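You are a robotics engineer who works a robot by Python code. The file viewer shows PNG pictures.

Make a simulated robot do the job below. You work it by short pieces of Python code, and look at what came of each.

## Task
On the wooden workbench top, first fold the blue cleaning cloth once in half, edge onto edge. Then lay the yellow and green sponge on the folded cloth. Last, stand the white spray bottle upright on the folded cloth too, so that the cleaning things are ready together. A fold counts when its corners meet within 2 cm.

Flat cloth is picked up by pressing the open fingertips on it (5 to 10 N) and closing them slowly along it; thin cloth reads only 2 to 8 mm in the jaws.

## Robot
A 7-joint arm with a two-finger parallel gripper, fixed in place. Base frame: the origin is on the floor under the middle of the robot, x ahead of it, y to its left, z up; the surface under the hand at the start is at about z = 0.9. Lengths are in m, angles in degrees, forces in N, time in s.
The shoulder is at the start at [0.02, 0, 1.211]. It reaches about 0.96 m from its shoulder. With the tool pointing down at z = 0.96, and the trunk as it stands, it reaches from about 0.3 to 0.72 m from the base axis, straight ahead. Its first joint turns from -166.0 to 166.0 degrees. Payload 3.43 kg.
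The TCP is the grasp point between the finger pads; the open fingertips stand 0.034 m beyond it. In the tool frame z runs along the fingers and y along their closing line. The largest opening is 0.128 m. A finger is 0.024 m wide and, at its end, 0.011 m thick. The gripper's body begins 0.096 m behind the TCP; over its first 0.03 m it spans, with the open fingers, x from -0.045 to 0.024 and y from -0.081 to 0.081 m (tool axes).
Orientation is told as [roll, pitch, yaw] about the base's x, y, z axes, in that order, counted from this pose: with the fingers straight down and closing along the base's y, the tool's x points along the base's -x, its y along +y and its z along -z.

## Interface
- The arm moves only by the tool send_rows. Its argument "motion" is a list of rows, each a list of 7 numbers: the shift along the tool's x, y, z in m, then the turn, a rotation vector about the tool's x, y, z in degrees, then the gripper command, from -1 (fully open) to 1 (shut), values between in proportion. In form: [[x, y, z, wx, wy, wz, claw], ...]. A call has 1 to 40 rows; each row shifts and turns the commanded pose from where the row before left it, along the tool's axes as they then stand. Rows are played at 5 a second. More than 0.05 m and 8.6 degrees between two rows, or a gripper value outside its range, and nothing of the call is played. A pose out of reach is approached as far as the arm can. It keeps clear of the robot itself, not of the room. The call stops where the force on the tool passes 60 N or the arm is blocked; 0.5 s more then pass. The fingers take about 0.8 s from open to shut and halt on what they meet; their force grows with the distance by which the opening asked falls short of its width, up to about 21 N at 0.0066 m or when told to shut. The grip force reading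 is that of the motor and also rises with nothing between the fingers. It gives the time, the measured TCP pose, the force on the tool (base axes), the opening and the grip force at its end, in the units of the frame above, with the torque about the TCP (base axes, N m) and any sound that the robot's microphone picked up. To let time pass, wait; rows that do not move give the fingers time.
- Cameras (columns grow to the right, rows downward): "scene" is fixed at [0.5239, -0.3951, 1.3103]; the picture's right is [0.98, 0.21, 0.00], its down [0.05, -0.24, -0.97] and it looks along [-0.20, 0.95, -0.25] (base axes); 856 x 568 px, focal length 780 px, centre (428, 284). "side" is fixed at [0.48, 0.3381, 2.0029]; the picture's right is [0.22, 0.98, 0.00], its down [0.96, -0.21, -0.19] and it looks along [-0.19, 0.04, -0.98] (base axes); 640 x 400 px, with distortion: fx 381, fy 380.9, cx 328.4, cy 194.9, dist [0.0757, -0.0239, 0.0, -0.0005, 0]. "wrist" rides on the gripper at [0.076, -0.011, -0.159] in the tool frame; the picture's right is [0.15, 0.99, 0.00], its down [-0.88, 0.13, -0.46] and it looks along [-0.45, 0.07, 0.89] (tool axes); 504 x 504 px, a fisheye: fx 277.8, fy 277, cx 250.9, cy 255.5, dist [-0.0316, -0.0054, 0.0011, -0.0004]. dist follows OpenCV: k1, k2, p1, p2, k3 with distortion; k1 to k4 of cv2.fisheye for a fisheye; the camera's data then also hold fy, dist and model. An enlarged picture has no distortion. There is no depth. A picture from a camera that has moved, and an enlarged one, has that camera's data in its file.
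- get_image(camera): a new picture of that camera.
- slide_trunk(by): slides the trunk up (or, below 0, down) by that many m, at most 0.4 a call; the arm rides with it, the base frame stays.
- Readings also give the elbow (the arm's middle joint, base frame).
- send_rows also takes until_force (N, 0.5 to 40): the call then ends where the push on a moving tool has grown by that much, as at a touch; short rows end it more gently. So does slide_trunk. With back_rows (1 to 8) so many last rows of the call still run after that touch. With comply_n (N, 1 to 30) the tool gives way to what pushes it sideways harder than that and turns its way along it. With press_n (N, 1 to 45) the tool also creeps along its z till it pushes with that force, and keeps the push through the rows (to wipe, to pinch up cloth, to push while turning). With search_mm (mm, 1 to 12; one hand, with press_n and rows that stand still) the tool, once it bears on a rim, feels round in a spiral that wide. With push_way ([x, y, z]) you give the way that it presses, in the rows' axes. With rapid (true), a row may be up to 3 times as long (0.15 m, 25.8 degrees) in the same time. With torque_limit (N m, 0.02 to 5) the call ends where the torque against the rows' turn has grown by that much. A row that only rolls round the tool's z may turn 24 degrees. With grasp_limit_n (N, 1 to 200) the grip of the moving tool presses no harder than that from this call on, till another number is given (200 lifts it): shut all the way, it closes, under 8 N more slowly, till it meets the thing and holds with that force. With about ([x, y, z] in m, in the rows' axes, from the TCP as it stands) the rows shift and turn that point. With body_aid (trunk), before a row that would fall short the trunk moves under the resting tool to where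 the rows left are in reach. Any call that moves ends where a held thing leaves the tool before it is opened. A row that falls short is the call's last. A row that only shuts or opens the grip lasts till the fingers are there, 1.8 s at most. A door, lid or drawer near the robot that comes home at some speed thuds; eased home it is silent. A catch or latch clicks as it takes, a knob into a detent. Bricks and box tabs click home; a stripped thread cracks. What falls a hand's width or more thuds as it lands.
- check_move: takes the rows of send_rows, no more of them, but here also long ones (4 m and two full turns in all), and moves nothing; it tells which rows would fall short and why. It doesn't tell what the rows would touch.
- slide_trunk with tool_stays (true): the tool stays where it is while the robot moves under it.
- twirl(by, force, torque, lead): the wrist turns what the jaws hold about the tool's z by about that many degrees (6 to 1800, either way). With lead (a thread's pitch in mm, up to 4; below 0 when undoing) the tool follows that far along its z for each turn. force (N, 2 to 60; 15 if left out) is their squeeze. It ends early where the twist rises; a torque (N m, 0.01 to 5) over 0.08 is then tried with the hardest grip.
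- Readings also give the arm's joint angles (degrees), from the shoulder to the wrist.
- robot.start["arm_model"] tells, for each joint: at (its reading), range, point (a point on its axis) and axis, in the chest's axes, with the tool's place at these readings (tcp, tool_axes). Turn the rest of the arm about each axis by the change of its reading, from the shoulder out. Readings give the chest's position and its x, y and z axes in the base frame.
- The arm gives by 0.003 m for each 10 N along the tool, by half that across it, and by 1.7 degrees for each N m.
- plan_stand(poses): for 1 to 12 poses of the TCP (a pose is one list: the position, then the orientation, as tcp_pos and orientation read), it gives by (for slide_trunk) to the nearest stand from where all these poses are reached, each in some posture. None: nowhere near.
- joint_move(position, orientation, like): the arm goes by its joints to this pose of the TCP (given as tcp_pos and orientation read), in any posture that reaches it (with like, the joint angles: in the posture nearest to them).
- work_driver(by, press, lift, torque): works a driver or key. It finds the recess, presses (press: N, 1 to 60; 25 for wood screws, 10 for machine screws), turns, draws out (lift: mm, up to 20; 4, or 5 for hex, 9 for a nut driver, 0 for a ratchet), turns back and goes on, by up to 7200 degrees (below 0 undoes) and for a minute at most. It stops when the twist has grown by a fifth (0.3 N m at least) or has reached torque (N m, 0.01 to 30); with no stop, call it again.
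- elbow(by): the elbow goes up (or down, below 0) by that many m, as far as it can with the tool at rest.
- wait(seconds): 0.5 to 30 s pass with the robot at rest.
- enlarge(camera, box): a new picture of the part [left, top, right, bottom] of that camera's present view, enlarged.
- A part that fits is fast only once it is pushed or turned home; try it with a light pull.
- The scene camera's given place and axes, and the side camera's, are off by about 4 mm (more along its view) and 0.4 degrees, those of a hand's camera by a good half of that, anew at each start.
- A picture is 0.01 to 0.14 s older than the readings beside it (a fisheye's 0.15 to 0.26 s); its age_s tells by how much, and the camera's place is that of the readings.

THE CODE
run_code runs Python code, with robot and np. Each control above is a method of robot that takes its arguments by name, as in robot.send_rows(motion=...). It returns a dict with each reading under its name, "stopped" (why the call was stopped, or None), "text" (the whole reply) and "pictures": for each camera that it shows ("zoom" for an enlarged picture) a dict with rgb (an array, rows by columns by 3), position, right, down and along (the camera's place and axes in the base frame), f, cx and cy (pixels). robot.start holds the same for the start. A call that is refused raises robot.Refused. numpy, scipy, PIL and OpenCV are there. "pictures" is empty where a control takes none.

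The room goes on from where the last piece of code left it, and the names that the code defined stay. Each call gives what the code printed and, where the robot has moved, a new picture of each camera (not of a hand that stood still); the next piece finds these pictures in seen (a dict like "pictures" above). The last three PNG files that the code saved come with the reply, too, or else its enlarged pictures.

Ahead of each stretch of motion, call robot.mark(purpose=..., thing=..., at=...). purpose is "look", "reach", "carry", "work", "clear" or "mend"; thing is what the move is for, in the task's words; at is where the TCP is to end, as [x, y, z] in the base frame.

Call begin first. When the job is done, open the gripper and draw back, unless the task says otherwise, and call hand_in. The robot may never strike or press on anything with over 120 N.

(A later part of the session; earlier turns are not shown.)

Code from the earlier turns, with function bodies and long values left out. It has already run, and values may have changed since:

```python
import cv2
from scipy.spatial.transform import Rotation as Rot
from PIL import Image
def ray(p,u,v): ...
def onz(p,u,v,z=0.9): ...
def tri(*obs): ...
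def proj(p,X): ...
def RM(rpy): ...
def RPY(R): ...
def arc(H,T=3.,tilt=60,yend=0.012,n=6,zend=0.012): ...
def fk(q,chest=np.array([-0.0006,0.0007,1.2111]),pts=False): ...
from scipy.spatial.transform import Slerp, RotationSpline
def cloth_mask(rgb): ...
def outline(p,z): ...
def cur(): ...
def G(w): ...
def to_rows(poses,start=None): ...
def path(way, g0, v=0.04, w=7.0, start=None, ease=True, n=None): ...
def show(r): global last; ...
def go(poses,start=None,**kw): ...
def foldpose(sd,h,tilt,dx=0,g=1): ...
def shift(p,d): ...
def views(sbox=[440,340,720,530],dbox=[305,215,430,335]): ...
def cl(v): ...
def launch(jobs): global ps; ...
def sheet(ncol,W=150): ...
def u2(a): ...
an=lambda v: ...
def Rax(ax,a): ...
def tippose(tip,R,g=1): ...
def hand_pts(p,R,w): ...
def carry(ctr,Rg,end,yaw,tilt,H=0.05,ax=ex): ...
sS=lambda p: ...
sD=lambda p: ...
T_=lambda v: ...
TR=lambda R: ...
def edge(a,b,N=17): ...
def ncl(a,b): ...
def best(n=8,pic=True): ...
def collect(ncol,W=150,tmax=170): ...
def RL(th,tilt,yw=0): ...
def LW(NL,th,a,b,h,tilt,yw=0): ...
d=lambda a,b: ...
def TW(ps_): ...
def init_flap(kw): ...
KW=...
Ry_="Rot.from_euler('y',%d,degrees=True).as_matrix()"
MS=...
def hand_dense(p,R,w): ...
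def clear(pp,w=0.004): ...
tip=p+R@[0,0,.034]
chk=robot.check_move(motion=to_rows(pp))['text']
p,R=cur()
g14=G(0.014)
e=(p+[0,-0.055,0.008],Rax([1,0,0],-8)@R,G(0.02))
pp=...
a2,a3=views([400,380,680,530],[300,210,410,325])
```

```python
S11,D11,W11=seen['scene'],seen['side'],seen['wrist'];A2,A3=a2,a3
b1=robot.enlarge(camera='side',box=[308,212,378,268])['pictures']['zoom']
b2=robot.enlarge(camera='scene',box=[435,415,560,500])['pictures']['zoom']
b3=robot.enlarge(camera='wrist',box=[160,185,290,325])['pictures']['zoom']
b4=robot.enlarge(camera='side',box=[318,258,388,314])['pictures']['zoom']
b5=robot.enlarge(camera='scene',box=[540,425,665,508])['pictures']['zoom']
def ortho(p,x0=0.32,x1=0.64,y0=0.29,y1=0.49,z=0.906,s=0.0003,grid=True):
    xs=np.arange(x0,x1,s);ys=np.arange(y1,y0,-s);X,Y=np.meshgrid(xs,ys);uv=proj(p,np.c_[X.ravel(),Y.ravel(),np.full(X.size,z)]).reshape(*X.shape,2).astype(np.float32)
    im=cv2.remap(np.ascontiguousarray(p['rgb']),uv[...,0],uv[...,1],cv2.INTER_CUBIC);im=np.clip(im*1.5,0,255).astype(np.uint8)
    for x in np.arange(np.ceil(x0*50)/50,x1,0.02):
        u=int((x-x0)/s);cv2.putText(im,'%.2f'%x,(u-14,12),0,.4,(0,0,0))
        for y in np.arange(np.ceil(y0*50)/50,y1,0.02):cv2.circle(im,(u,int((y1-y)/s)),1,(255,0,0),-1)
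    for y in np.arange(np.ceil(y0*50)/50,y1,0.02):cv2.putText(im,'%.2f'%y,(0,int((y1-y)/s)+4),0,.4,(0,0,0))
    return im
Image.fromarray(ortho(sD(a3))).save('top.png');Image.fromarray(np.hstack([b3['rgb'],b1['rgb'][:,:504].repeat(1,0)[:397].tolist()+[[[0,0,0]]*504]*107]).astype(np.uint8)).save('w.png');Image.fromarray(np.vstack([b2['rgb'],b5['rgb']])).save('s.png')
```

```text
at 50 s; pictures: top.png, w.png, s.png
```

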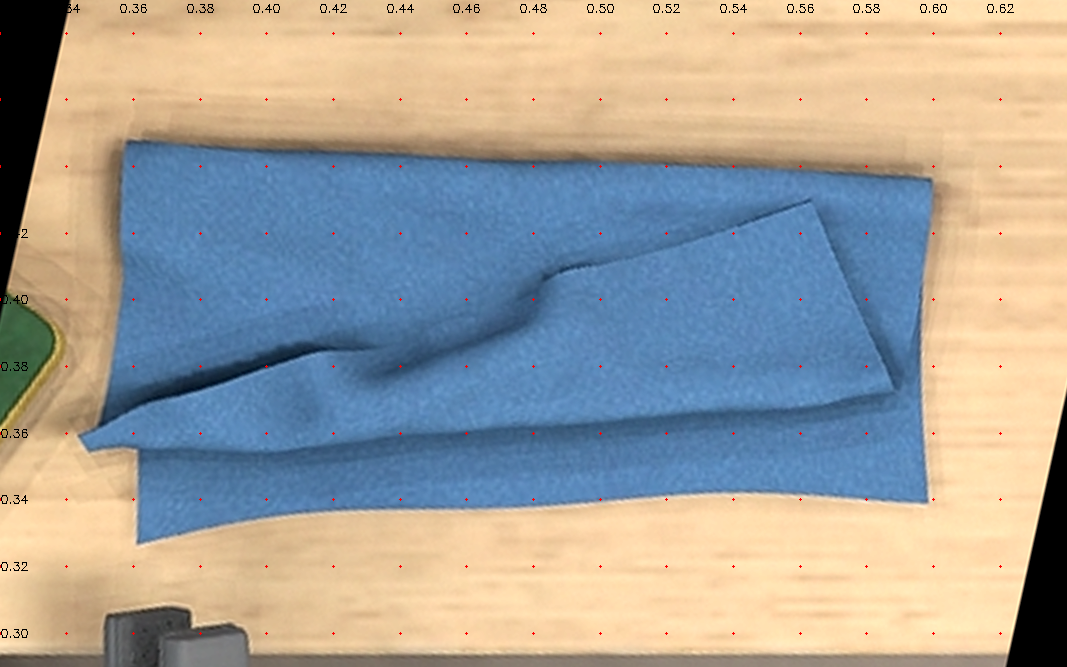

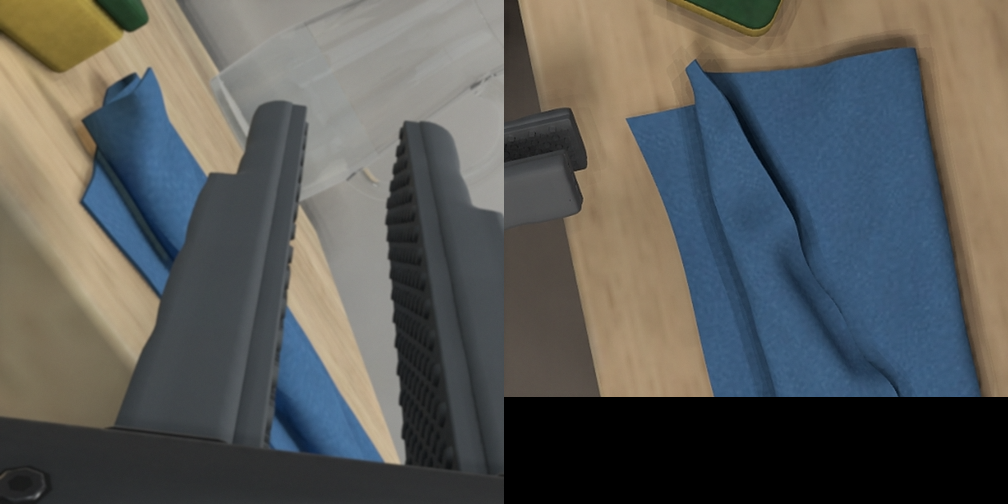

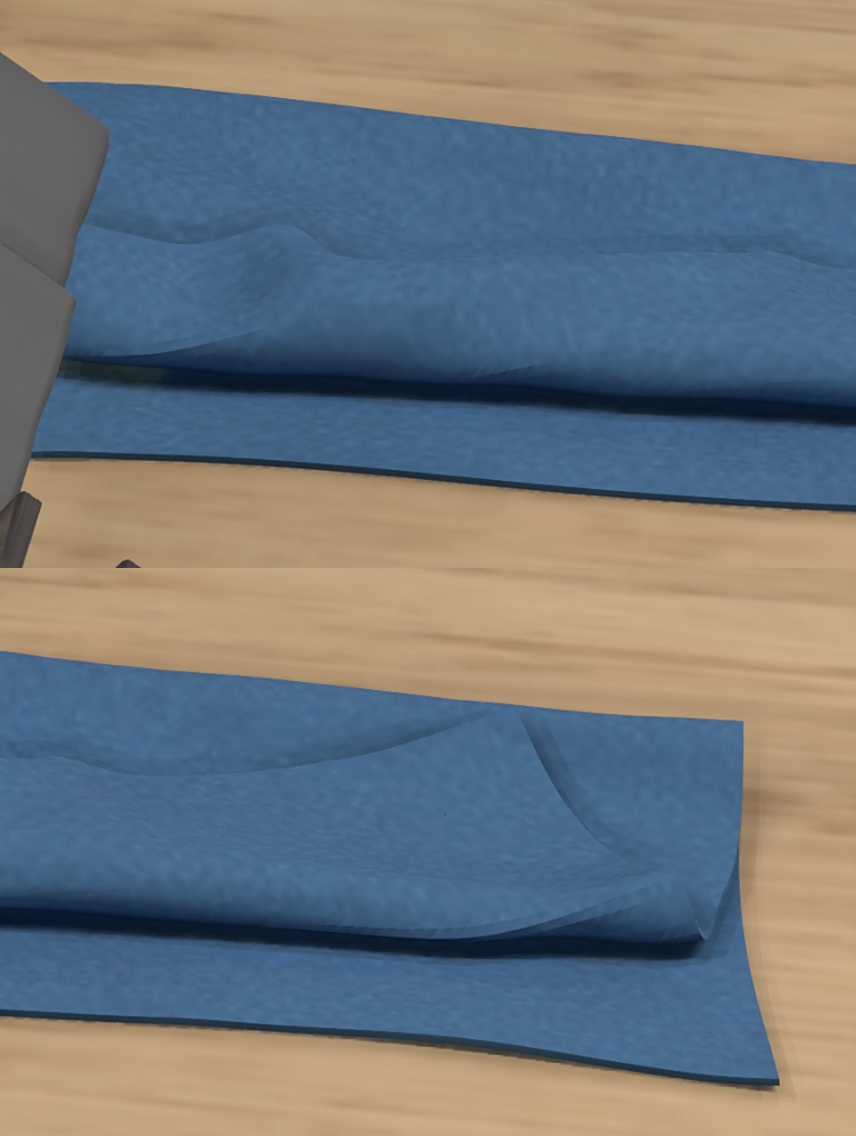

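```python
s6=open('toy6.py').read()+r'''
def B2T(x,y,z=0.):
    a=np.radians(5);d=np.array([x-0.4005,y-0.301]);return np.array([d@[np.cos(a),np.sin(a)]-0.12,d@[-np.sin(a),np.cos(a)],z])
def init_hem(kw):
    c=Cloth(**kw);N=c.N;I=c.I;X=c.x0.copy();d=X[I[0,-1]]-X[I[0,0]];nl=B2T(.361,.327);nr=B2T(.5985,.339)
    X=(X-X[I[0,0]])@Rz(np.degrees(np.arctan2(*(nr-nl)[1::-1])-np.arctan2(d[1],d[0]))).T+nl;x=X.copy()
    def refl(a,b,sel,H,z0):
        t=(b-a)/np.linalg.norm(b-a);n=np.array([-t[1],t[0],0]);return n,(x[sel]-a)@n
    al=np.arange(c.n);n,dd=refl(B2T(.358,.449),B2T(.60,.4405),al,0,0);top=dd>0
    x[top]-=2*dd[top][:,None]*n;x[:,2]=np.where(top,0.003+0.006*np.exp(-dd/0.02),0.002*np.exp(dd/0.008))
    n,dd=refl(B2T(.345,.352),B2T(.589,.368),al,0,0);m=top&(dd<0);x[m]-=2*dd[m][:,None]*n;x[m,2]=0.014
    c.x=x;c.pin=None;hold=np.r_[I[0],I[-1,-1],I[12,-1],I[14,0]];xh=x[hold].copy();xh[-3:,2]=[.009,.006,.003]
    for t in range(25):c.step(0.02,hold,xh);c.v*=.3
    for t in range(15):c.step(0.02);c.v*=.5
    c.settle(0.4,hold=False);return c
'''
open('toy6.py','w').write(s6)
open('job.py','w').write(r'''
import sys
from toy6 import *
jobs=pickle.load(open('jobs.pk','rb'));w=int(sys.argv[1]);out={};cache={}
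for j,(kw,code) in enumerate(jobs):
    if j%2!=w:continue
    if str(kw) not in cache:cache[str(kw)]=init_hem(kw)
    c=copy.deepcopy(cache[str(kw)]);sn=[c.x.copy()];log=[];I=c.I
    def rel():c.pin=None;c.settle(0.7,hold=False);sn.append(c.x.copy());log.append(c.err());log.append(np.round(1000*(c.x[I[0,0],:2]-sn[0][I[0,0],:2])).tolist())
    def sw(pts,yaw=0,hs=[0.012,0.009,0.03],v=0.07):
        P=[B2T(*q) for q in pts];c.sweep([P[0]+[0,0,0.022]]+P,Rz(yaw),hs,v=v);sn.append(c.x.copy())
    exec(code);out[j]=(log,[x-[-0.01,-0.05,0] for x in sn],c.T)
pickle.dump(out,open('out%d.pk'%w,'wb'))
''')
KW2=KW+[dict(lg=lg,Ks=K,Kd=K,mu=mu,muc=mc,damp=2.,diag=1) for lg,K,mu,mc in [(.011,300,.25,.6),(.014,300,.25,.6),(.015,60,.25,.7),(.012,60,.22,.7)]]
launch([(kw,'rel()') for kw in KW2]);o=collect(6,W=200)
```

```text
0 [[[-13, 41], [-17, 70], [-16, 92]], [-0.0, -0.0]]
1 [[[-15, 44], [-18, 70], [-17, 92]], [0.0, -0.0]]
2 [[[-14, 50], [-17, 70], [-16, 92]], [-0.0, -0.0]]
3 [[[-11, 48], [-17, 69], [-17, 92]], [-0.0, 0.0]]
4 [[[-12, 48], [-15, 72], [-15, 91]], [-0.0, 0.0]]
5 [[[-14, 44], [-17, 69], [-17, 91]], [-0.0, 0.0]]
6 [[[-16, 43], [-20, 67], [-19, 92]], [0.0, -0.0]]
7 [[[-15, 7], [-18, -23], [-18, -28]], [-0.0, -0.0]]
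8 [[[-13, 42], [-17, 69], [-17, 89]], [-0.0, -0.0]]
9 [[[-13, 48], [-17, 69], [-16, 90]], [-0.0, 0.0]]
10 [[[-15, 46], [-18, 68], [-18, 91]], [-0.0, -0.0]]
11 [[[-15, 44], [-18, 69], [-17, 92]], [-0.0, -0.0]]
at 50 s; pictures: sim1.png
```

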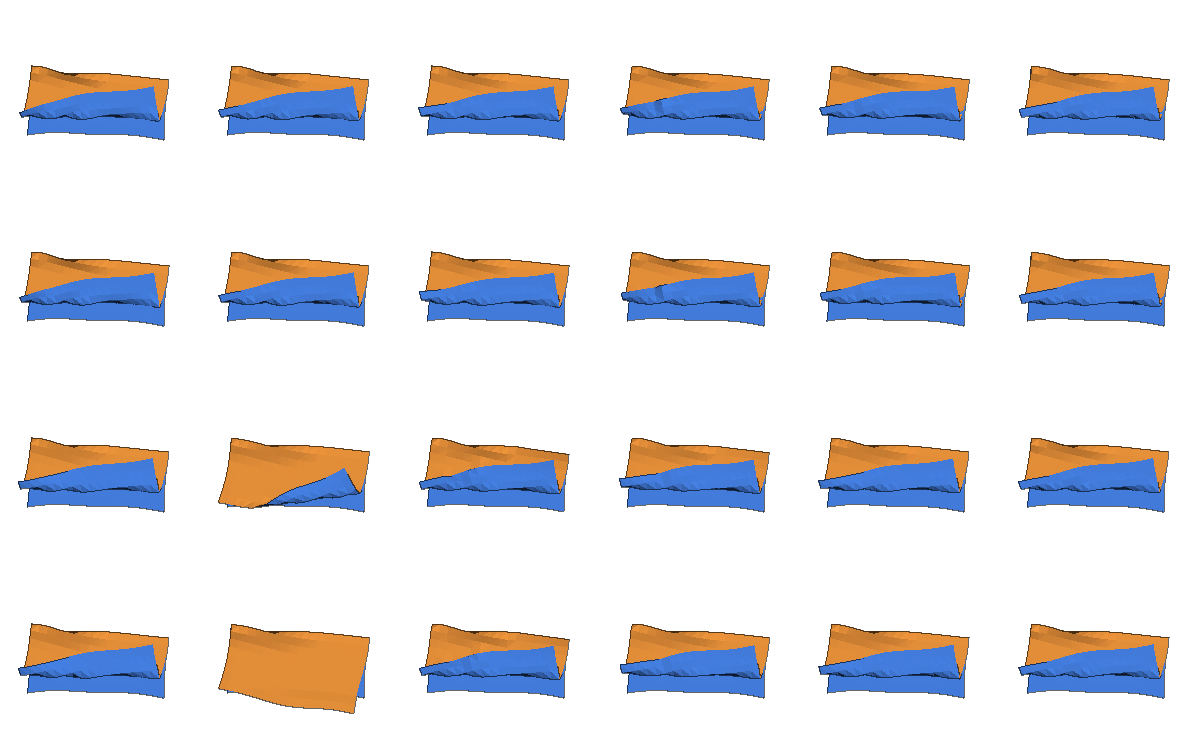

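```python
z=0.0045
PS=[[(.395,.405,z),(.40,.335,z),(.44,.335,z),(.60,.35,z)],
    [(.385,.40,z),(.41,.34,z),(.50,.37,z),(.60,.34,z)],
    [(.385,.40,z),(.60,.335,z)],
    [(.44,.415,z),(.45,.32,z)],
    [(.50,.428,z),(.56,.31,z)],
    [(.42,.41,z),(.43,.335,z),(.47,.385,z),(.53,.385,z),(.60,.32,z)]]
launch([(KW2[k],'sw(%s);rel()'%q) for q in PS for k in(1,4,5,11)]);o=collect(12,W=125,tmax=175)
```

```text
0 [[[-8, 33], [-25, 27], [-34, 84]], [1.0, -1.0]]
1 [[[25, -28], [25, -19], [-79, 84]], [5.0, -5.0]]
2 [[[-10, -2], [-11, -27], [-74, 53]], [4.0, -4.0]]
3 [[[-11, 32], [-12, 0], [-80, 45]], [20.0, -16.0]]
4 [[[-7, 36], [-22, 22], [-48, 60]], [93.0, -41.0]]
5 [[[15, 33], [12, 35], [-63, 69]], [4.0, -4.0]]
6 [[[7, 35], [4, 29], [-73, 53]], [68.0, -44.0]]
7 [[[-8, 57], [-7, 26], [-10, 0]], [26.0, -28.0]]
8 [[[-7, 63], [-8, 64], [-7, 63]], [0.0, -1.0]]
9 [[[2, 38], [0, 59], [-2, 78]], [1.0, -1.0]]
10 [[[6, 40], [3, 26], [-1, 47]], [7.0, -5.0]]
11 [[[-4, 64], [-10, 63], [-8, 64]], [0.0, -1.0]]
12 [[[-16, 6], [-18, -25], [-77, 55]], [0.0, -1.0]]
13 [[[1, 57], [-11, 33], [-24, 74]], [0.0, -1.0]]
14 [[[-14, 4], [-16, -25], [-75, 56]], [-0.0, -1.0]]
15 [[[-15, 6], [-18, -24], [-76, 56]], [0.0, -1.0]]
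16 [[[-7, 64], [-9, 65], [-8, 63]], [-0.0, -0.0]]
17 [[[-5, 64], [-9, 64], [-8, 65]], [-0.0, 0.0]]
18 [[[-5, 65], [-9, 64], [-8, 64]], [-0.0, 0.0]]
19 [[[-8, 61], [-9, 64], [-8, 63]], [-0.0, 0.0]]
20 [[[5, 91], [2, 64], [-6, 63]], [8.0, -3.0]]
21 [[[1, 58], [-8, 35], [-20, 68]], [0.0, -1.0]]
22 [[[8, 90], [-7, 63], [-6, 64]], [1.0, -1.0]]
23 [[[-4, 60], [-8, 30], [-11, 34]], [62.0, -36.0]]
at 50 s; pictures: sim1.png
```

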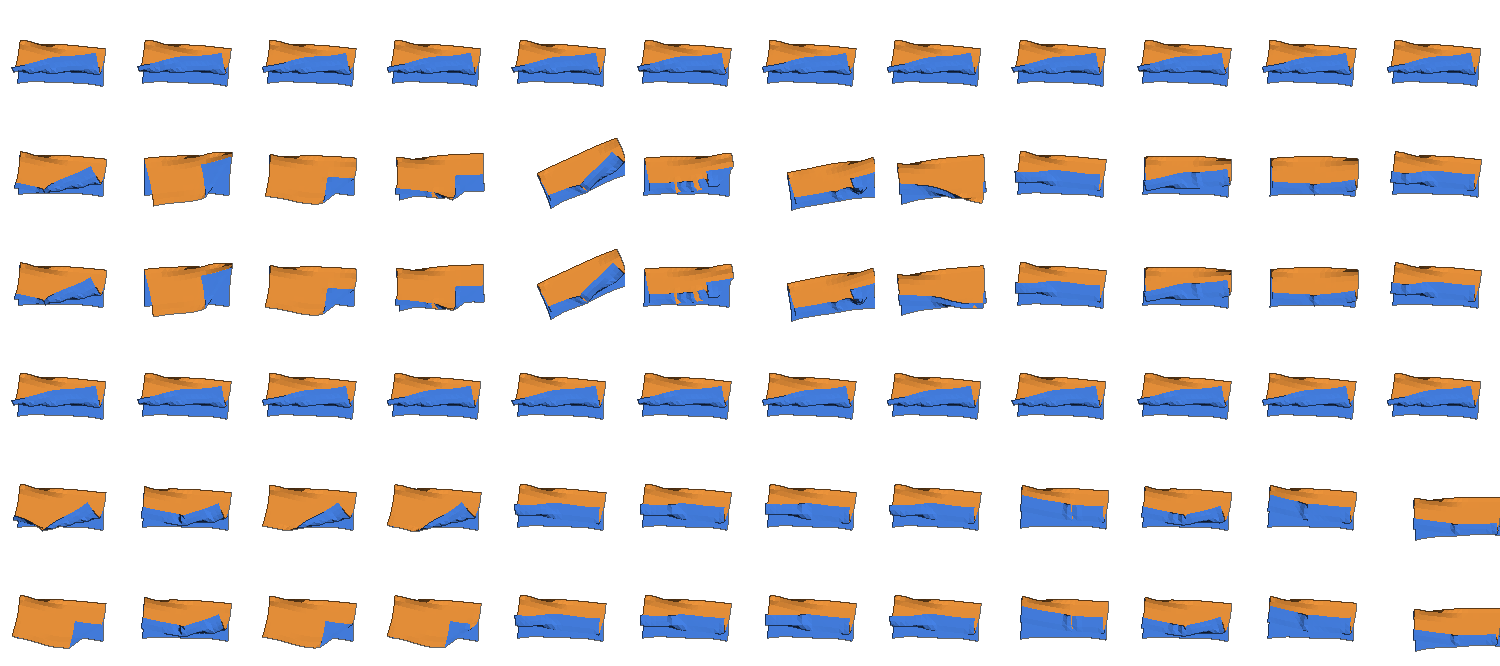

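```python
CODE='''
%s
th=np.degrees(np.arctan2(*(c.x[I[0,-1]]-c.x[I[0,0]])[1::-1]))
k,pp,ang,nz=corner_info(c,1);log.append(round(ang))
X=c.x0;N=c.N;pin=I[N-3:N-1,N-3:].ravel();A=Rz(ang-45);ctr=c.x[I[N-3:N-1,N-2]].mean(0);xs=c.x[pin].copy()
loc=np.array([[(i-1)*0.003,(j-.5)*c.h,0.0145 if i==1 else 0] for j in range(2) for i in range(3)]);ctr=ctr-A[:,0]*0.012
for t in np.linspace(0,1,25)[1:]:c.step(0.02,pin,xs+(ctr+loc@A.T-xs)*t+[0,0,1]*loc*np.sin(t*np.pi)*.3)
c.pin=pin;c.loc=loc;c.p=ctr;c.R=A
def rel_(way):
    for a,b,h,tilt,yw in way:
        n1=c.x[I[0,-1]]*[1,1,0];c.move([(n1+Rz(th)@[-a,b,h],Rz(th)@Rx(tilt)@Rz(yw))],v=0.07,w=45)
    c.settle(0.2);sn.append(c.x.copy())
c.move([(c.p+[0,0,0.025],Rx(10)@A)],v=0.07,w=45)
rel_(%s);rel()
'''
WAYS=[[(.04,.07,.06,50,10),(.03,.04,.045,80,0),(.016,.028,.018,85,0)],[(.04,.085,.10,70,10),(.025,.05,.06,85,0),(.016,.03,.018,85,0)],[(.04,.06,.035,60,10),(.016,.022,.018,88,0)]]
launch([(KW2[k],CODE%(pre_,w_)) for pre_ in ('','sw([(.44,.415,.0045),(.45,.32,.0045)]);c.settle(0.6,hold=False)\nsn.pop()') for w_ in WAYS for k in(1,4,5,11)]);o=collect(12,W=125,tmax=175)
```

```text
0 [55, [[22, 111], [15, 73], [-2, 63]], [6.0, -2.0]]
1 [54, [[21, 96], [18, 76], [3, 72]], [6.0, 1.0]]
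2 [55, [[9, 83], [7, 60], [-5, 68]], [14.0, -3.0]]
3 [56, [[17, 118], [13, 87], [2, 60]], [17.0, -5.0]]
4 [55, [[20, 109], [17, 84], [-17, 59]], [7.0, 0.0]]
5 [54, [[28, 93], [25, 75], [11, 73]], [8.0, 10.0]]
6 [55, [[27, 99], [21, 73], [7, 67]], [16.0, 5.0]]
7 [56, [[27, 115], [21, 85], [8, 60]], [24.0, 4.0]]
8 [55, [[9, 89], [4, 65], [-19, 55]], [8.0, -3.0]]
9 [54, [[13, 72], [12, 58], [0, 74]], [6.0, 1.0]]
10 [55, [[22, 102], [15, 67], [-1, 64]], [11.0, -3.0]]
11 [56, [[9, 93], [5, 64], [-5, 64]], [15.0, -5.0]]
12 [126, [[8, 87], [4, 64], [-24, 53]], [8.0, -4.0]]
13 [65, [[13, 71], [12, 58], [0, 75]], [6.0, 0.0]]
14 [126, [[9, 81], [7, 60], [-5, 69]], [15.0, -4.0]]
15 [126, [[18, 113], [15, 85], [-27, 66]], [18.0, -5.0]]
16 [126, [[10, 85], [6, 63], [-19, 56]], [9.0, -1.0]]
17 [65, [[12, 38], [10, 24], [-25, 16]], [11.0, 8.0]]
18 [126, [[16, 73], [14, 58], [4, 72]], [18.0, 6.0]]
19 [126, [[10, 87], [7, 62], [-45, 44]], [30.0, -2.0]]
20 [126, [[8, 88], [3, 64], [-19, 55]], [8.0, -4.0]]
21 [65, [[14, 72], [12, 58], [0, 73]], [6.0, 1.0]]
22 [126, [[11, 81], [8, 60], [-3, 70]], [13.0, -2.0]]
23 [126, [[1, 61], [-5, 31], [-56, 38]], [18.0, -6.0]]
at 50 s; pictures: sim1.png
```

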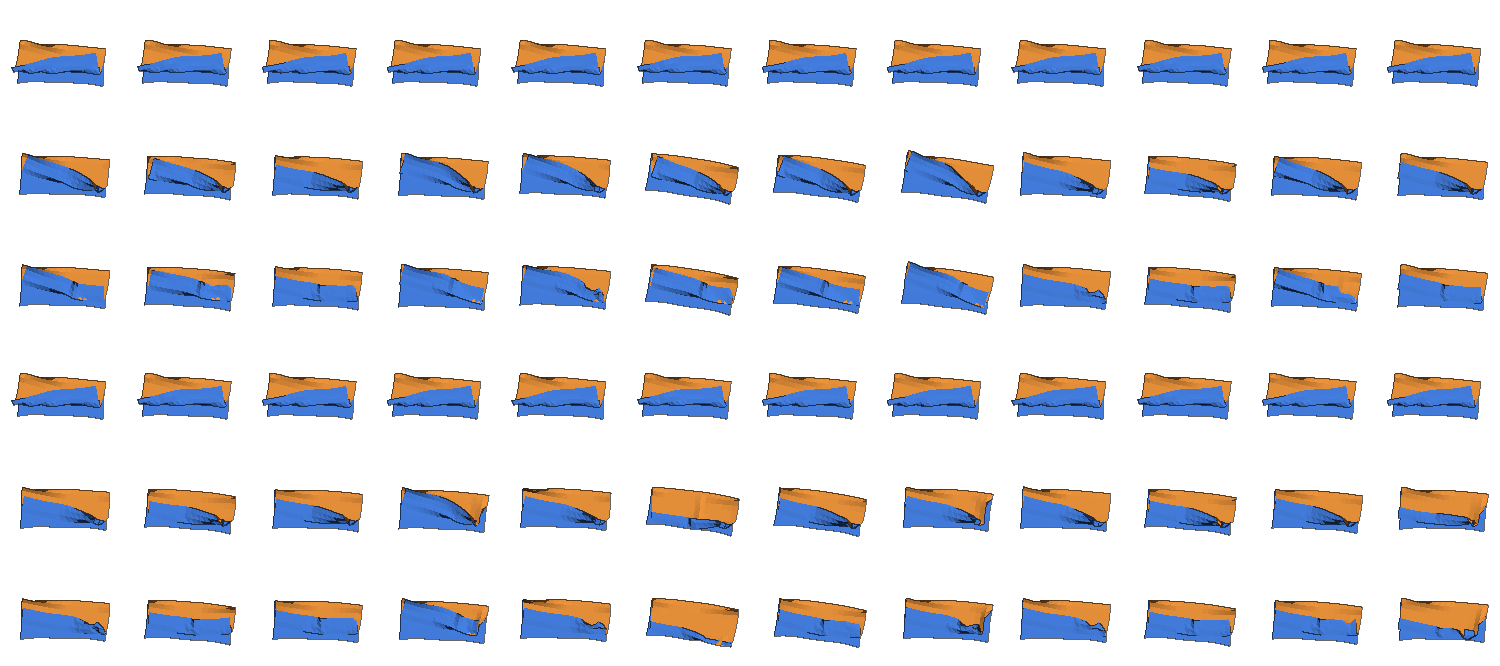

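```python
G1='''
i0=%d;r0=%d
pin=I[r0-1:r0+2,i0-1:i0+2].ravel();xs=c.x[pin].copy();d=c.x[I[r0,i0+1]]-c.x[I[r0,i0-1]];A=Rz(np.degrees(np.arctan2(d[1],d[0])))
ctr=c.x[I[r0,i0]]*[1,1,0]-A[:,1]*0.008
loc=np.array([[(i-1)*c.h,-(j-1)*0.002,0.0148 if j==1 else 0] for j in range(3) for i in range(3)])+[0,0,0.002]
for t in np.linspace(0,1,25)[1:]:c.step(0.02,pin,xs+(ctr+loc@A.T-xs)*t)
c.pin=pin;c.loc=loc;c.p=ctr;c.R=A
for k,(dx,dy,h,tl) in enumerate(%s):
    c.move([(ctr+A@[dx,dy,h],A@Rx(tl))],v=0.09,w=45)
    if k==1:c.settle(0.4);sn.append(c.x.copy())
rel()
'''
def g1way(H,fw,back):return [(0,-fw*.35,H*.65,0),(0,-fw,H,0),(0,-fw+0.05,H*.7,-5),(0,back*.5,H*.3,-10),(0,back,0.004,-15)]
JJ=[(8,.085,.08),(8,.12,.08),(11,.085,.08),(11,.12,.08),(13,.085,.08),(11,.065,.07)]
launch([(KW2[k],G1%(i0,7,g1way(H,fw,0.06))) for i0,H,fw in JJ for k in(1,4,5,11)]);o=collect(12,W=125,tmax=178)
```

```text
0 [[[-8, 55], [-14, 53], [-10, 64]], [12.0, 55.0]]
1 [[[-3, 46], [-10, 56], [-10, 66]], [8.0, 64.0]]
2 [[[-2, 41], [-9, 53], [-8, 65]], [6.0, 66.0]]
3 [[[-16, 0], [-16, -32], [-67, 29]], [10.0, 59.0]]
4 [[[6, 10], [-5, 24], [-10, 35]], [82.0, 45.0]]
5 [[[-7, 12], [-6, 42], [-2, 72]], [74.0, 97.0]]
6 [[[-56, -60], [-5, -25], [6, 73]], [55.0, 115.0]]
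7 [[[-38, -10], [-25, -7], [-16, 89]], [43.0, 54.0]]
8 [[[-23, 63], [-16, 24], [-17, -11]], [40.0, 22.0]]
9 [[[-30, 61], [-32, 25], [-18, 24]], [50.0, 22.0]]
10 [[[-17, 61], [-14, 22], [-16, -25]], [32.0, 34.0]]
11 [[[-19, 64], [-20, 26], [-22, 22]], [33.0, 32.0]]
12 [[[45, 52], [-4, 25], [-21, -31]], [66.0, 73.0]]
13 [[[31, 55], [-14, 27], [-13, -27]], [91.0, 61.0]]
14 [[[6, 41], [-15, 26], [-29, -32]], [83.0, 76.0]]
15 [[[11, 66], [-11, 46], [-7, 32]], [39.0, 89.0]]
16 [[[-34, 62], [-29, 57], [-21, 24]], [55.0, -5.0]]
17 [[[-31, 62], [-36, 43], [-38, 51]], [58.0, 0.0]]
18 [[[-26, 63], [-31, 29], [-37, 46]], [49.0, 6.0]]
19 [[[-26, 62], [-31, 35], [-36, 50]], [49.0, 5.0]]
20 [[[-22, 62], [-25, 35], [-35, 58]], [38.0, 22.0]]
21 [[[-16, 63], [-15, 31], [-20, 28]], [31.0, 34.0]]
22 [[[-16, 61], [-16, 26], [-20, 26]], [30.0, 35.0]]
23 [[[-18, 63], [-18, 27], [-20, 24]], [32.0, 32.0]]
at 50 s; pictures: sim1.png
```

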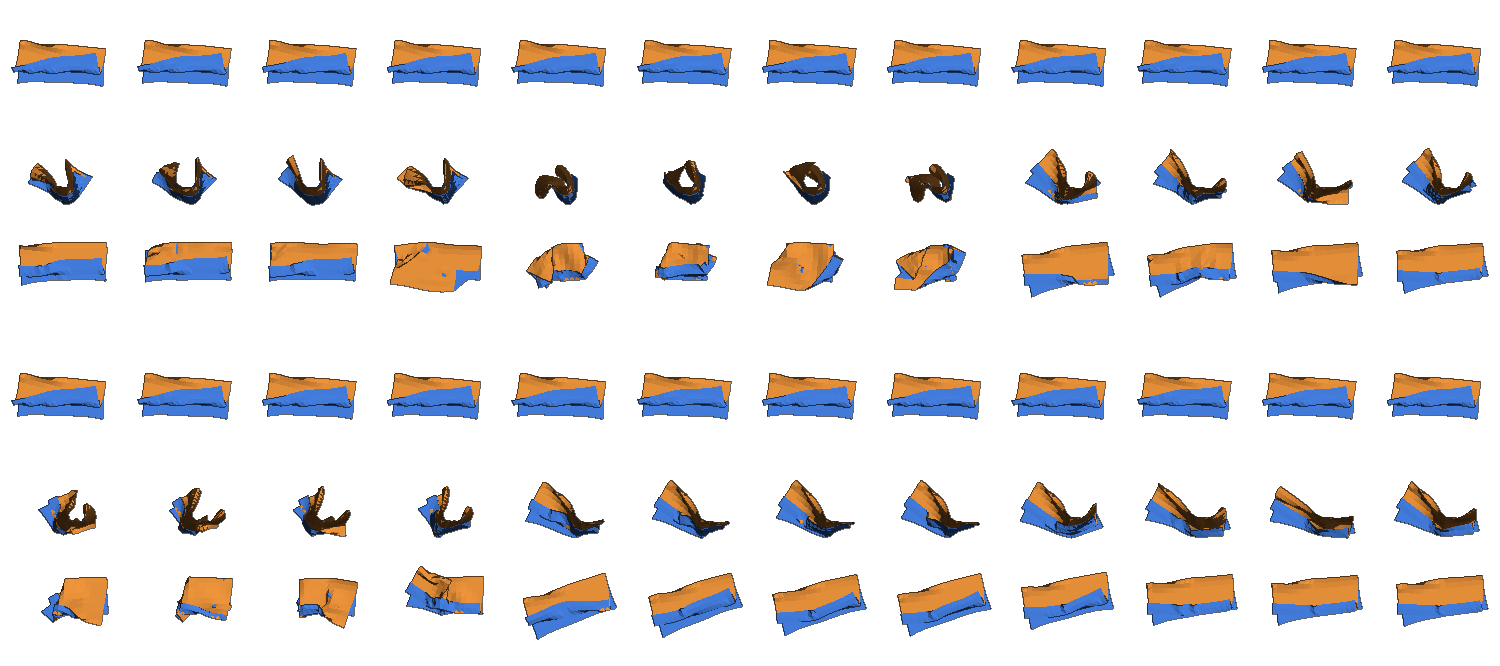

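```python
s6=open('toy6.py').read()
s6=s6.replace("L=(P-p0)@R;q=np.clip(L,-hs,hs);","L=(P-p0)@R;of=np.zeros_like(L);of[:,0]=np.sign(L[:,0])*s.half;L=L-of;q=np.clip(L,-hs,hs);").replace("Q=q[m]@R.T+p1","Q=(q[m]+of[m])@R.T+p1").replace("    box=None\n","    box=None;half=0.\n")
s6=s6.replace("Js.append(sp.csr_matrix((np.full(2*len(m),.5),","Js.append(sp.csr_matrix((np.full(2*len(m),1.5),").replace("TH.append((Q*n).sum(1)+r);U.append(np.tile(p1-p0,(len(m),1)));CF.append(1.0*s.ks*np.clip(r-l[m],0,0.004))","TH.append(3*((Q*n).sum(1)+r));U.append(3*np.tile(p1-p0,(len(m),1)));CF.append(3.0*s.ks*np.clip(r-l[m],0,0.0006))")
open('toy6.py','w').write(s6)
z=0.0032
two=lambda half,pts,yaw:"c.half=%f;sw(%s,yaw=%d,hs=[0.005,0.012,0.03]);c.half=0;rel()\n"%(half,pts,yaw)
dog='''
k,pp,ang,nz=corner_info(c,1)
if nz>0:
    d=Rz(ang)[:,0];a=pp+d*0.014;a[2]=%f;n1=c.x[I[0,-1]];b=np.array([n1[0]+0.005,n1[1]-0.03,a[2]]);yw=np.degrees(np.arctan2(*(b-a)[1::-1]))+90
    c.sweep([a+[0,0,0.02],a,b],Rz(yw),[0.012,0.009,0.03],v=0.07)
rel()
'''%z
CS=[two(0.04,[(.455,.417,z),(.462,.305,z)],15)+dog, two(0.055,[(.47,.42,z),(.48,.30,z)],12)+dog,
    "sw([(.44,.415,%f),(.45,.31,%f)]);rel()\n"%(z,z)+dog, two(0.069,[(.48,.425,z),(.485,.30,z)],10)+dog]
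launch([(KW2[k],q) for q in CS for k in(1,4,5,11)]);o=collect(8,W=150,tmax=178)
```

```text
0 [[[-9, 25], [-14, -13], [-66, 37]], [-0.0, -9.0], [[-7, 25], [-12, -14], [-52, 22]], [-1.0, -9.0]]
1 [[[-1, -8], [-14, -18], [-17, 13]], [-1.0, -18.0], [[0, -9], [-4, -32], [-8, -20]], [-1.0, -17.0]]
2 [[[-12, 0], [-14, -27], [-74, 55]], [-0.0, -2.0], [[-11, -1], [-13, -27], [-50, 23]], [0.0, -2.0]]
3 [[[-15, 6], [-19, -24], [-75, 57]], [-2.0, -1.0], [[-14, 5], [-17, -24], [-63, 41]], [-1.0, -1.0]]
4 [[[-9, 36], [-17, -9], [-20, -28]], [-0.0, -1.0], [[-9, 35], [-17, -9], [-20, -28]], [-0.0, -1.0]]
5 [[[-11, -37], [-12, -60], [-63, 9]], [-1.0, -3.0], [[-10, -37], [-11, -59], [-62, 11]], [-2.0, -3.0]]
6 [[[-12, 0], [-14, -27], [-74, 55]], [-0.0, -2.0], [[-11, -1], [-13, -27], [-50, 23]], [0.0, -2.0]]
7 [[[-15, 6], [-18, -24], [-64, 41]], [-1.0, -1.0], [[-14, 5], [-17, -24], [-52, 25]], [-1.0, -1.0]]
8 [[[-15, 5], [-18, -26], [-66, 39]], [1.0, -2.0], [[-15, 4], [-17, -26], [-53, 23]], [1.0, -2.0]]
9 [[[1, 11], [-11, -10], [-21, 42]], [-3.0, -9.0], [[2, 13], [-7, -6], [-7, 4]], [-3.0, -9.0]]
10 [[[-13, 3], [-15, -25], [-75, 55]], [0.0, -2.0], [[-12, 2], [-14, -26], [-51, 23]], [1.0, -2.0]]
11 [[[-16, 32], [-27, 27], [-35, 61]], [8.0, -51.0], [[-11, 33], [-14, 31], [-13, 34]], [6.0, -46.0]]
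12 [[[-14, -6], [-13, -30], [-14, -29]], [-1.0, -23.0], [[-13, -5], [-13, -30], [-13, -29]], [-1.0, -23.0]]
13 [[[-9, -5], [-10, -29], [-61, 39]], [-0.0, -1.0], [[-9, -5], [-10, -28], [-35, 8]], [-0.0, -1.0]]
14 [[[-13, 2], [-16, -26], [-50, 26]], [-4.0, 2.0], [[-12, 1], [-15, -26], [-38, 9]], [-5.0, 2.0]]
15 [[[-15, 4], [-17, -26], [-16, -28]], [-0.0, -11.0], [[-15, 4], [-16, -26], [-16, -28]], [-0.0, -11.0]]
at 50 s; pictures: sim1.png
```

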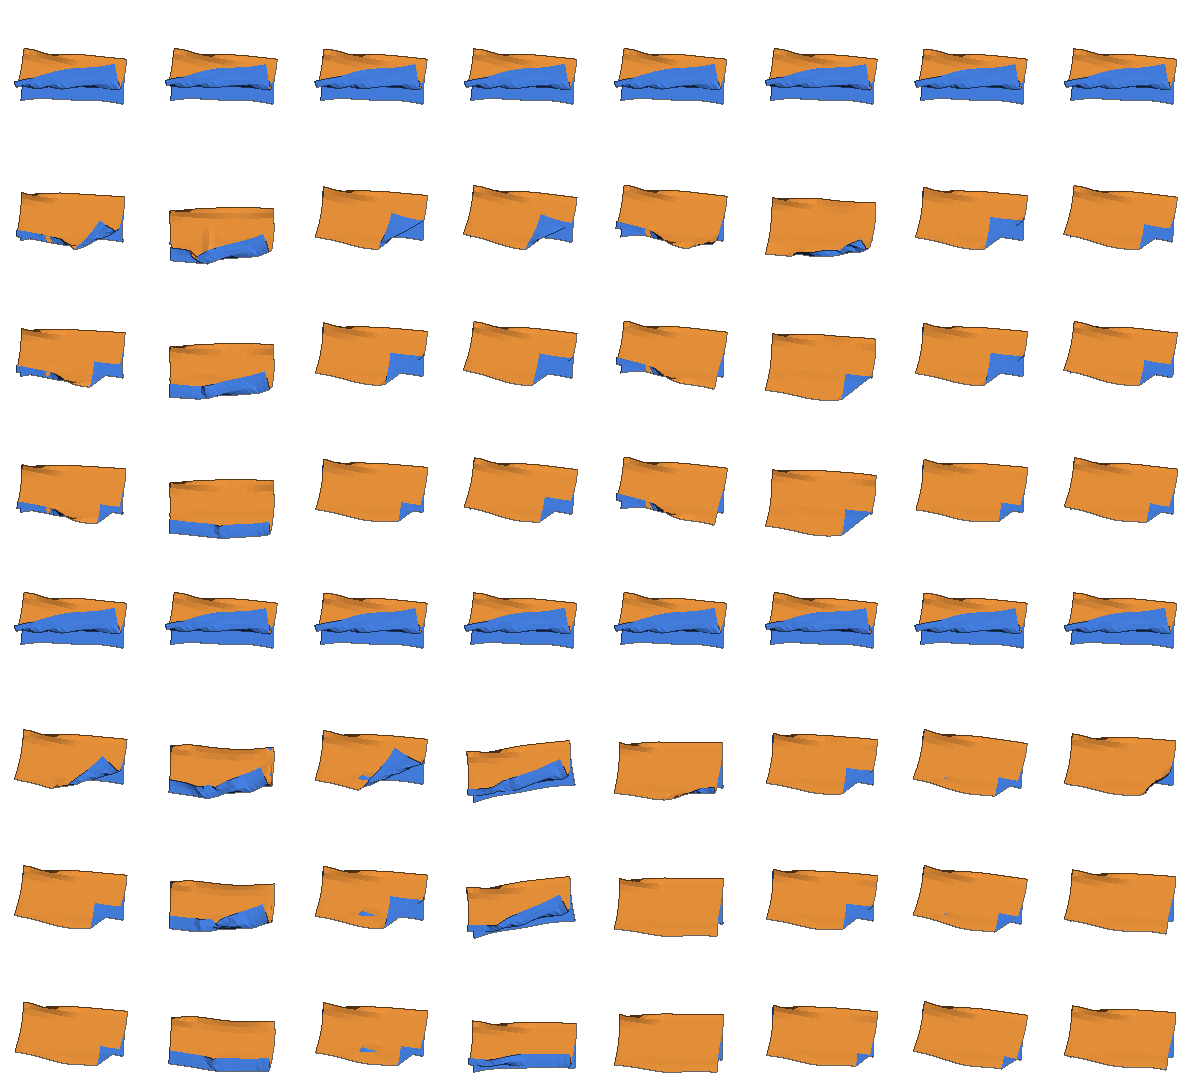

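```python
p,R=cur();Rs=RM([0,0,-76]);sl=Slerp([0,1],Rot.from_matrix([R,Rs]))
wy=[tippose([0.392,0.315,0.995],sl(0.25).as_matrix(),G(0.03)),tippose([0.44,0.375,0.995],sl(0.68).as_matrix(),G(0.09)),([0.482,0.4225,0.968],Rs,-1)]
pp=path(wy,G(0.02),v=0.03,w=7)
print(len(pp),[clear([q],0.064*(1-q[2])) for q in pp]);chk=robot.check_move(motion=to_rows(pp))['text'];print(chk)
if min(clear([q],0.064*(1-q[2])) for q in pp)>0.015 and 'every row' in chk:
    robot.mark(purpose='reach',thing='doubled edge of the blue cleaning cloth',at=[0.482,0.4225,0.938])
    r=go(pp)
    a2,a3=views([400,380,680,530],[300,210,410,325])
    a1=robot.enlarge(camera='wrist',box=[100,120,420,340])['pictures']['zoom']
```

```text
18 [0.036, 0.0446, 0.0569, 0.065, 0.0687, 0.0682, 0.068, 0.0682, 0.0686, 0.0693, 0.0702, 0.0712, 0.0694, 0.0638, 0.0553, 0.045, 0.0377, 0.034]
every row is in reach
{'stopped': None, 'clock': 54.6, 'tcp_pos': [0.4803, 0.422, 0.9643], 'orientation': [0.1, -0.2, -75.9], 'force': [-0.7, 0.3, -0.2], 'torque': [-0.01, -0.02, 0.0], 'width': 0.126, 'grip_force': 0.1, 'joint angles': [-12.0, 73.6, 65.0, 69.2, 115.0, -74.0, -30.3], 'elbow': [0.3528, 0.1056, 1.2958], 'chest position': [-0.0005, -0.0006, 1.2104]}
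at 55 s; pictures: scene, wrist, side, 137_zoom.png, 138_zoom.png, 139_zoom.png
```

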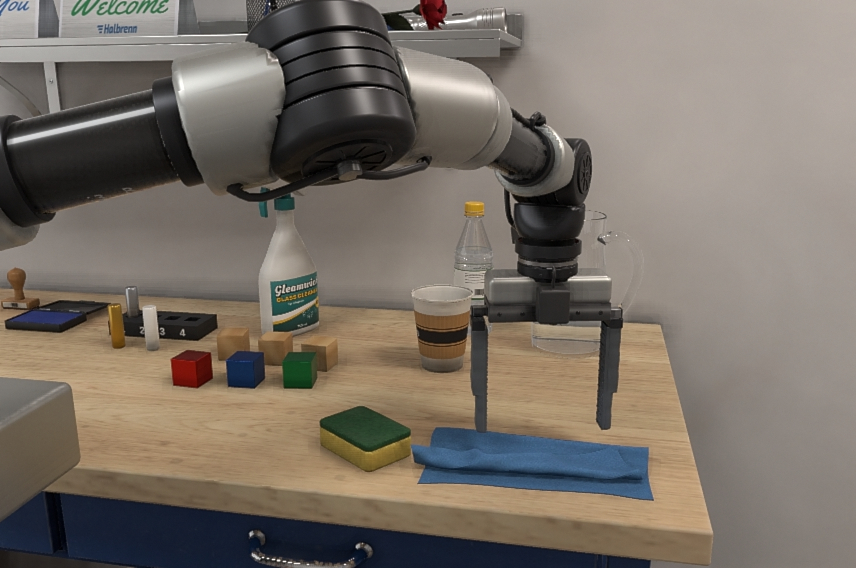

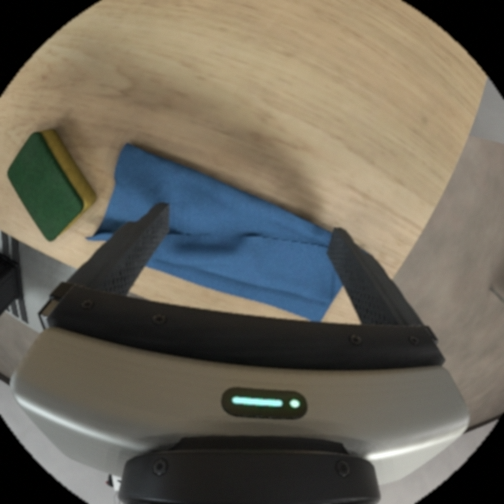

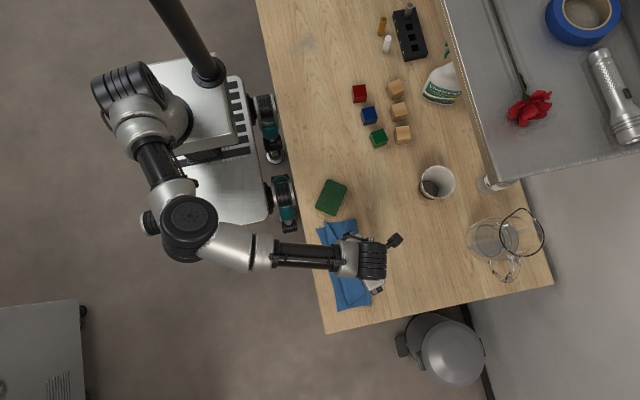

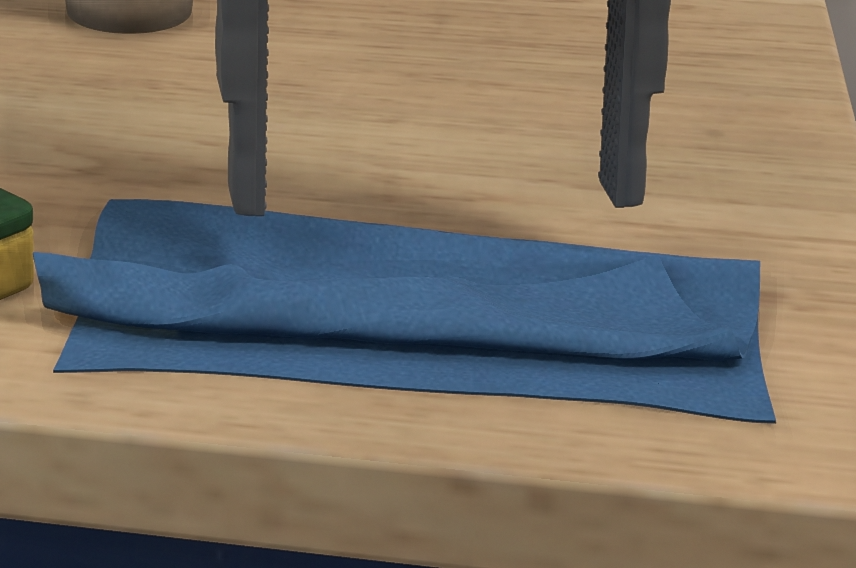

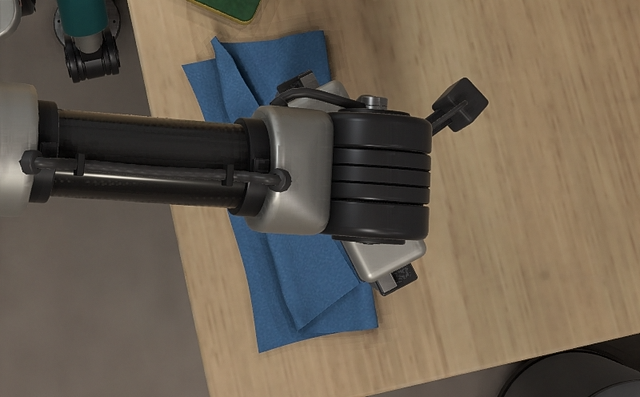

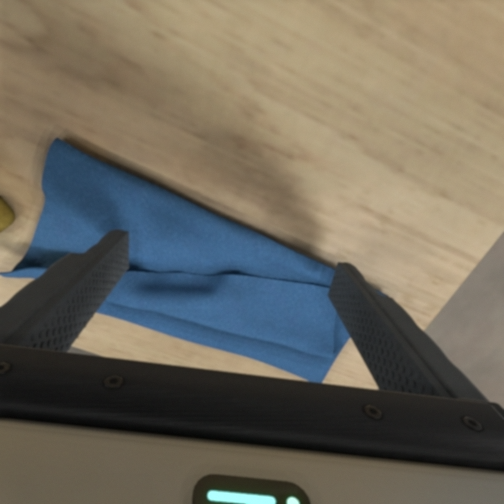

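```python
print('NR',onz(a1,321,382,.901),'AL',onz(a1,57,138,.909),'edge',[onz(a1,u,v,.909).round(4) for u,v in[(235,272),(290,280),(328,286)]],'fold',onz(a1,330,268,.909))
print('left corner',tri((sS(a2),33,252),(sD(a3),216,37),(seen['wrist'],87,239)))
im=ortho(sD(A3));c_=np.array([0.4805,0.4245,0])
for sy in(-1,1):
    q=np.array([c_+Rs@[sx,sy*w_,0] for sx,w_ in[(-.012,.064),(.012,.064),(.012,.075),(-.012,.075)]]);cv2.polylines(im,[np.c_[(q[:,0]-.32)/.0003,(.49-q[:,1])/.0003].astype(np.int32)],True,(255,0,0),1)
Image.fromarray(im).save('top.png')
```

```text
NR [0.5956 0.341  0.901 ] AL [0.3606 0.4467 0.909 ] edge [array([0.4875, 0.4092, 0.909 ]), array([0.5251, 0.4184, 0.909 ]), array([0.5518, 0.4246, 0.909 ])] fold [0.5462 0.437  0.909 ]
left corner (array([0.3474, 0.3586, 0.9274]), [0.0010803810899152045, 0.00101454737643043, 0.0015191208298511102])
at 55 s; pictures: top.png
```

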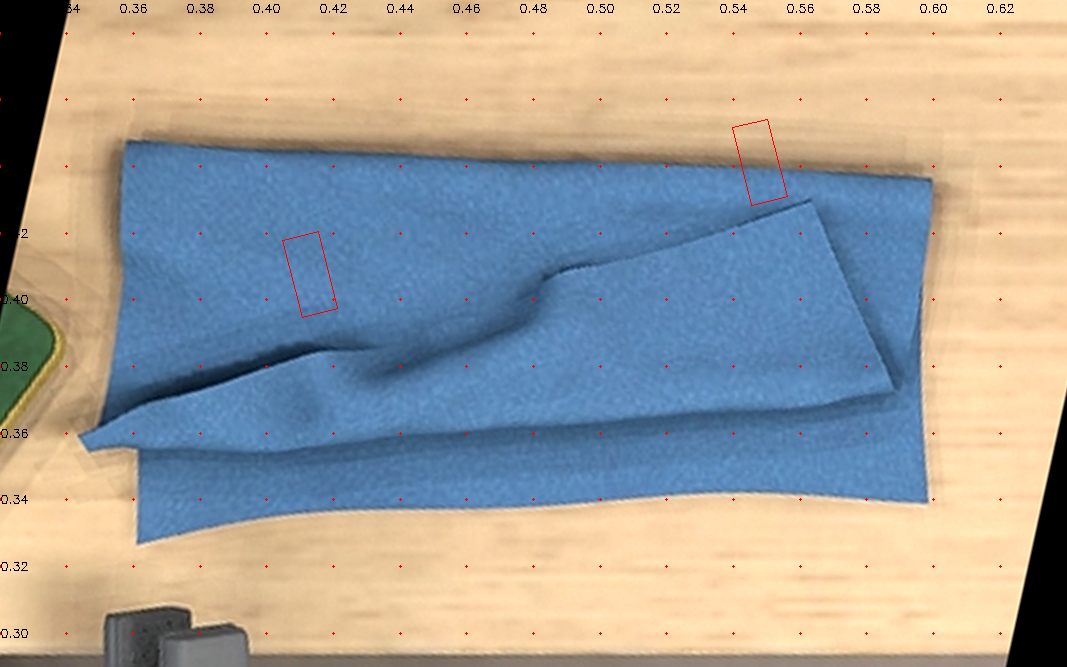

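```python
robot.mark(purpose='mend',thing='doubled edge of the blue cleaning cloth',at=[0.4805,0.4245,0.938])
r=go([(c_+[0,0,z],Rs,-1) for z in (0.959,0.954,0.949,0.945,0.942,0.940,0.9385)],until_force=2.5)
a2=robot.enlarge(camera='scene',box=[400,380,680,530])['pictures']['zoom']
a1=robot.enlarge(camera='wrist',box=[130,140,390,340])['pictures']['zoom']
```

```text
{'stopped': None, 'clock': 56.4, 'tcp_pos': [0.4823, 0.4222, 0.9418], 'orientation': [0.1, 0.0, -75.8], 'force': [-0.7, -0.1, 0.1], 'torque': [0.01, 0.03, -0.02], 'width': 0.126, 'grip_force': 0.1, 'joint angles': [-12.4, 75.5, 63.8, 69.1, 113.8, -71.9, -30.0], 'elbow': [0.3572, 0.107, 1.2859], 'chest position': [-0.0005, -0.0006, 1.2105]}
at 56 s; pictures: scene, wrist, side, 142_zoom.png, 143_zoom.png
```

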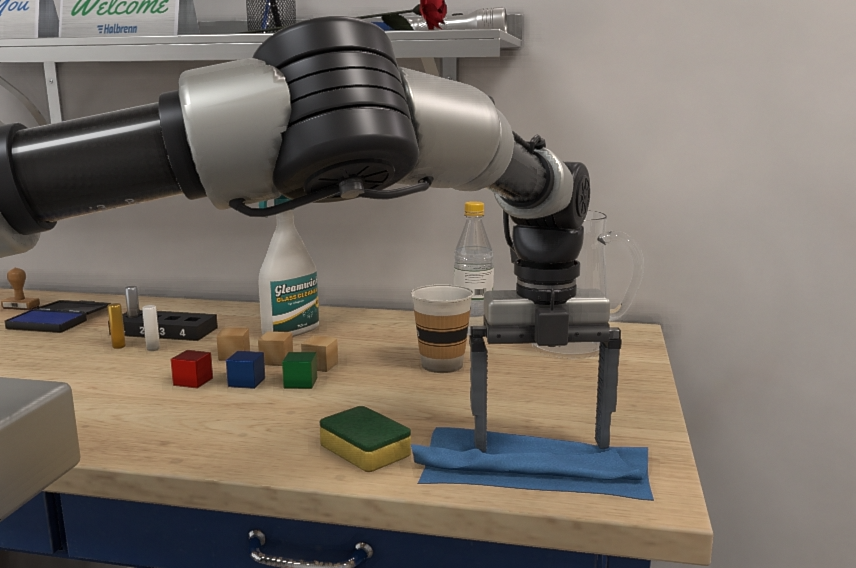

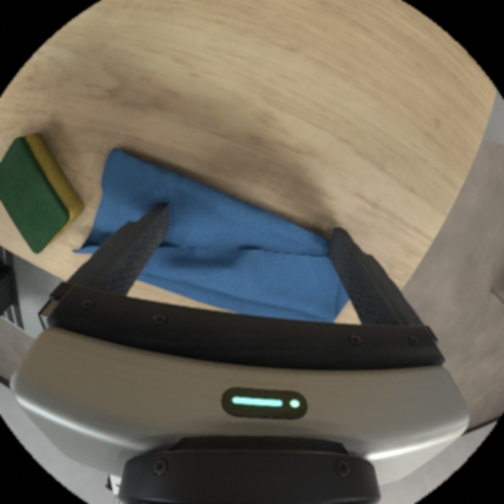

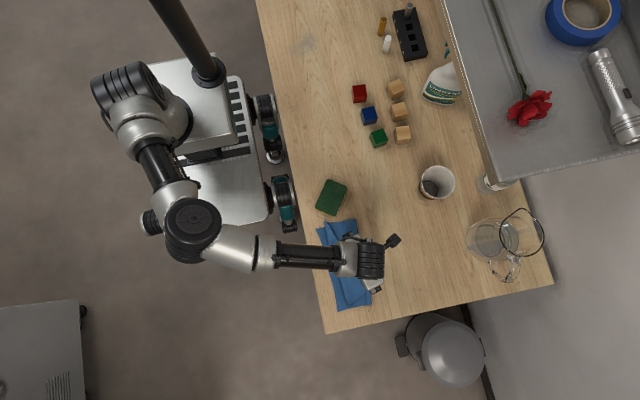

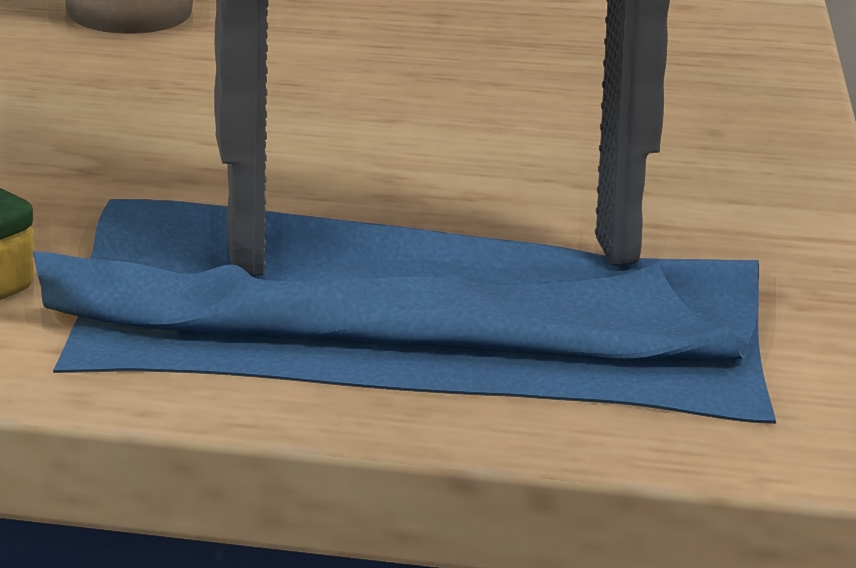

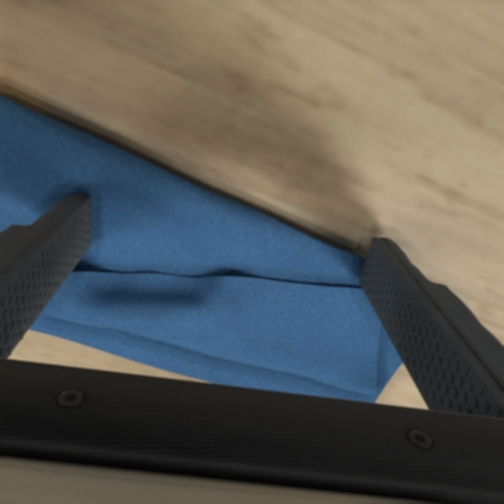

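```python
def rel_rows(ds,g):
    R=cur()[1];return [[float(v) for v in R.T@np.array(d,float)]+[0,0,0,g] for d in ds]
robot.mark(purpose='work',thing='doubled edge of the blue cleaning cloth',at=[0.487,0.305,0.938])
r=robot.send_rows(motion=rel_rows([[0,0.0007,-0.002],[0,0,-0.0016]]+[[0.0003,-0.004,0]]*6,-1),until_force=2.5);show(r)
a2=robot.enlarge(camera='scene',box=[400,380,680,530])['pictures']['zoom']
a1=robot.enlarge(camera='wrist',box=[130,140,390,340])['pictures']['zoom']
```

```text
{'stopped': None, 'clock': 58.4, 'tcp_pos': [0.4831, 0.4009, 0.938], 'orientation': [0.1, 0.0, -75.8], 'force': [0.0, -0.4, 0.7], 'torque': [0.02, 0.0, -0.01], 'width': 0.126, 'grip_force': 0.0, 'joint angles': [-8.9, 74.5, 63.6, 73.5, 113.5, -70.4, -29.5], 'elbow': [0.3636, 0.0868, 1.2936], 'chest position': [-0.0005, -0.0006, 1.2105]}
at 59 s; pictures: scene, wrist, side, 146_zoom.png, 147_zoom.png
```

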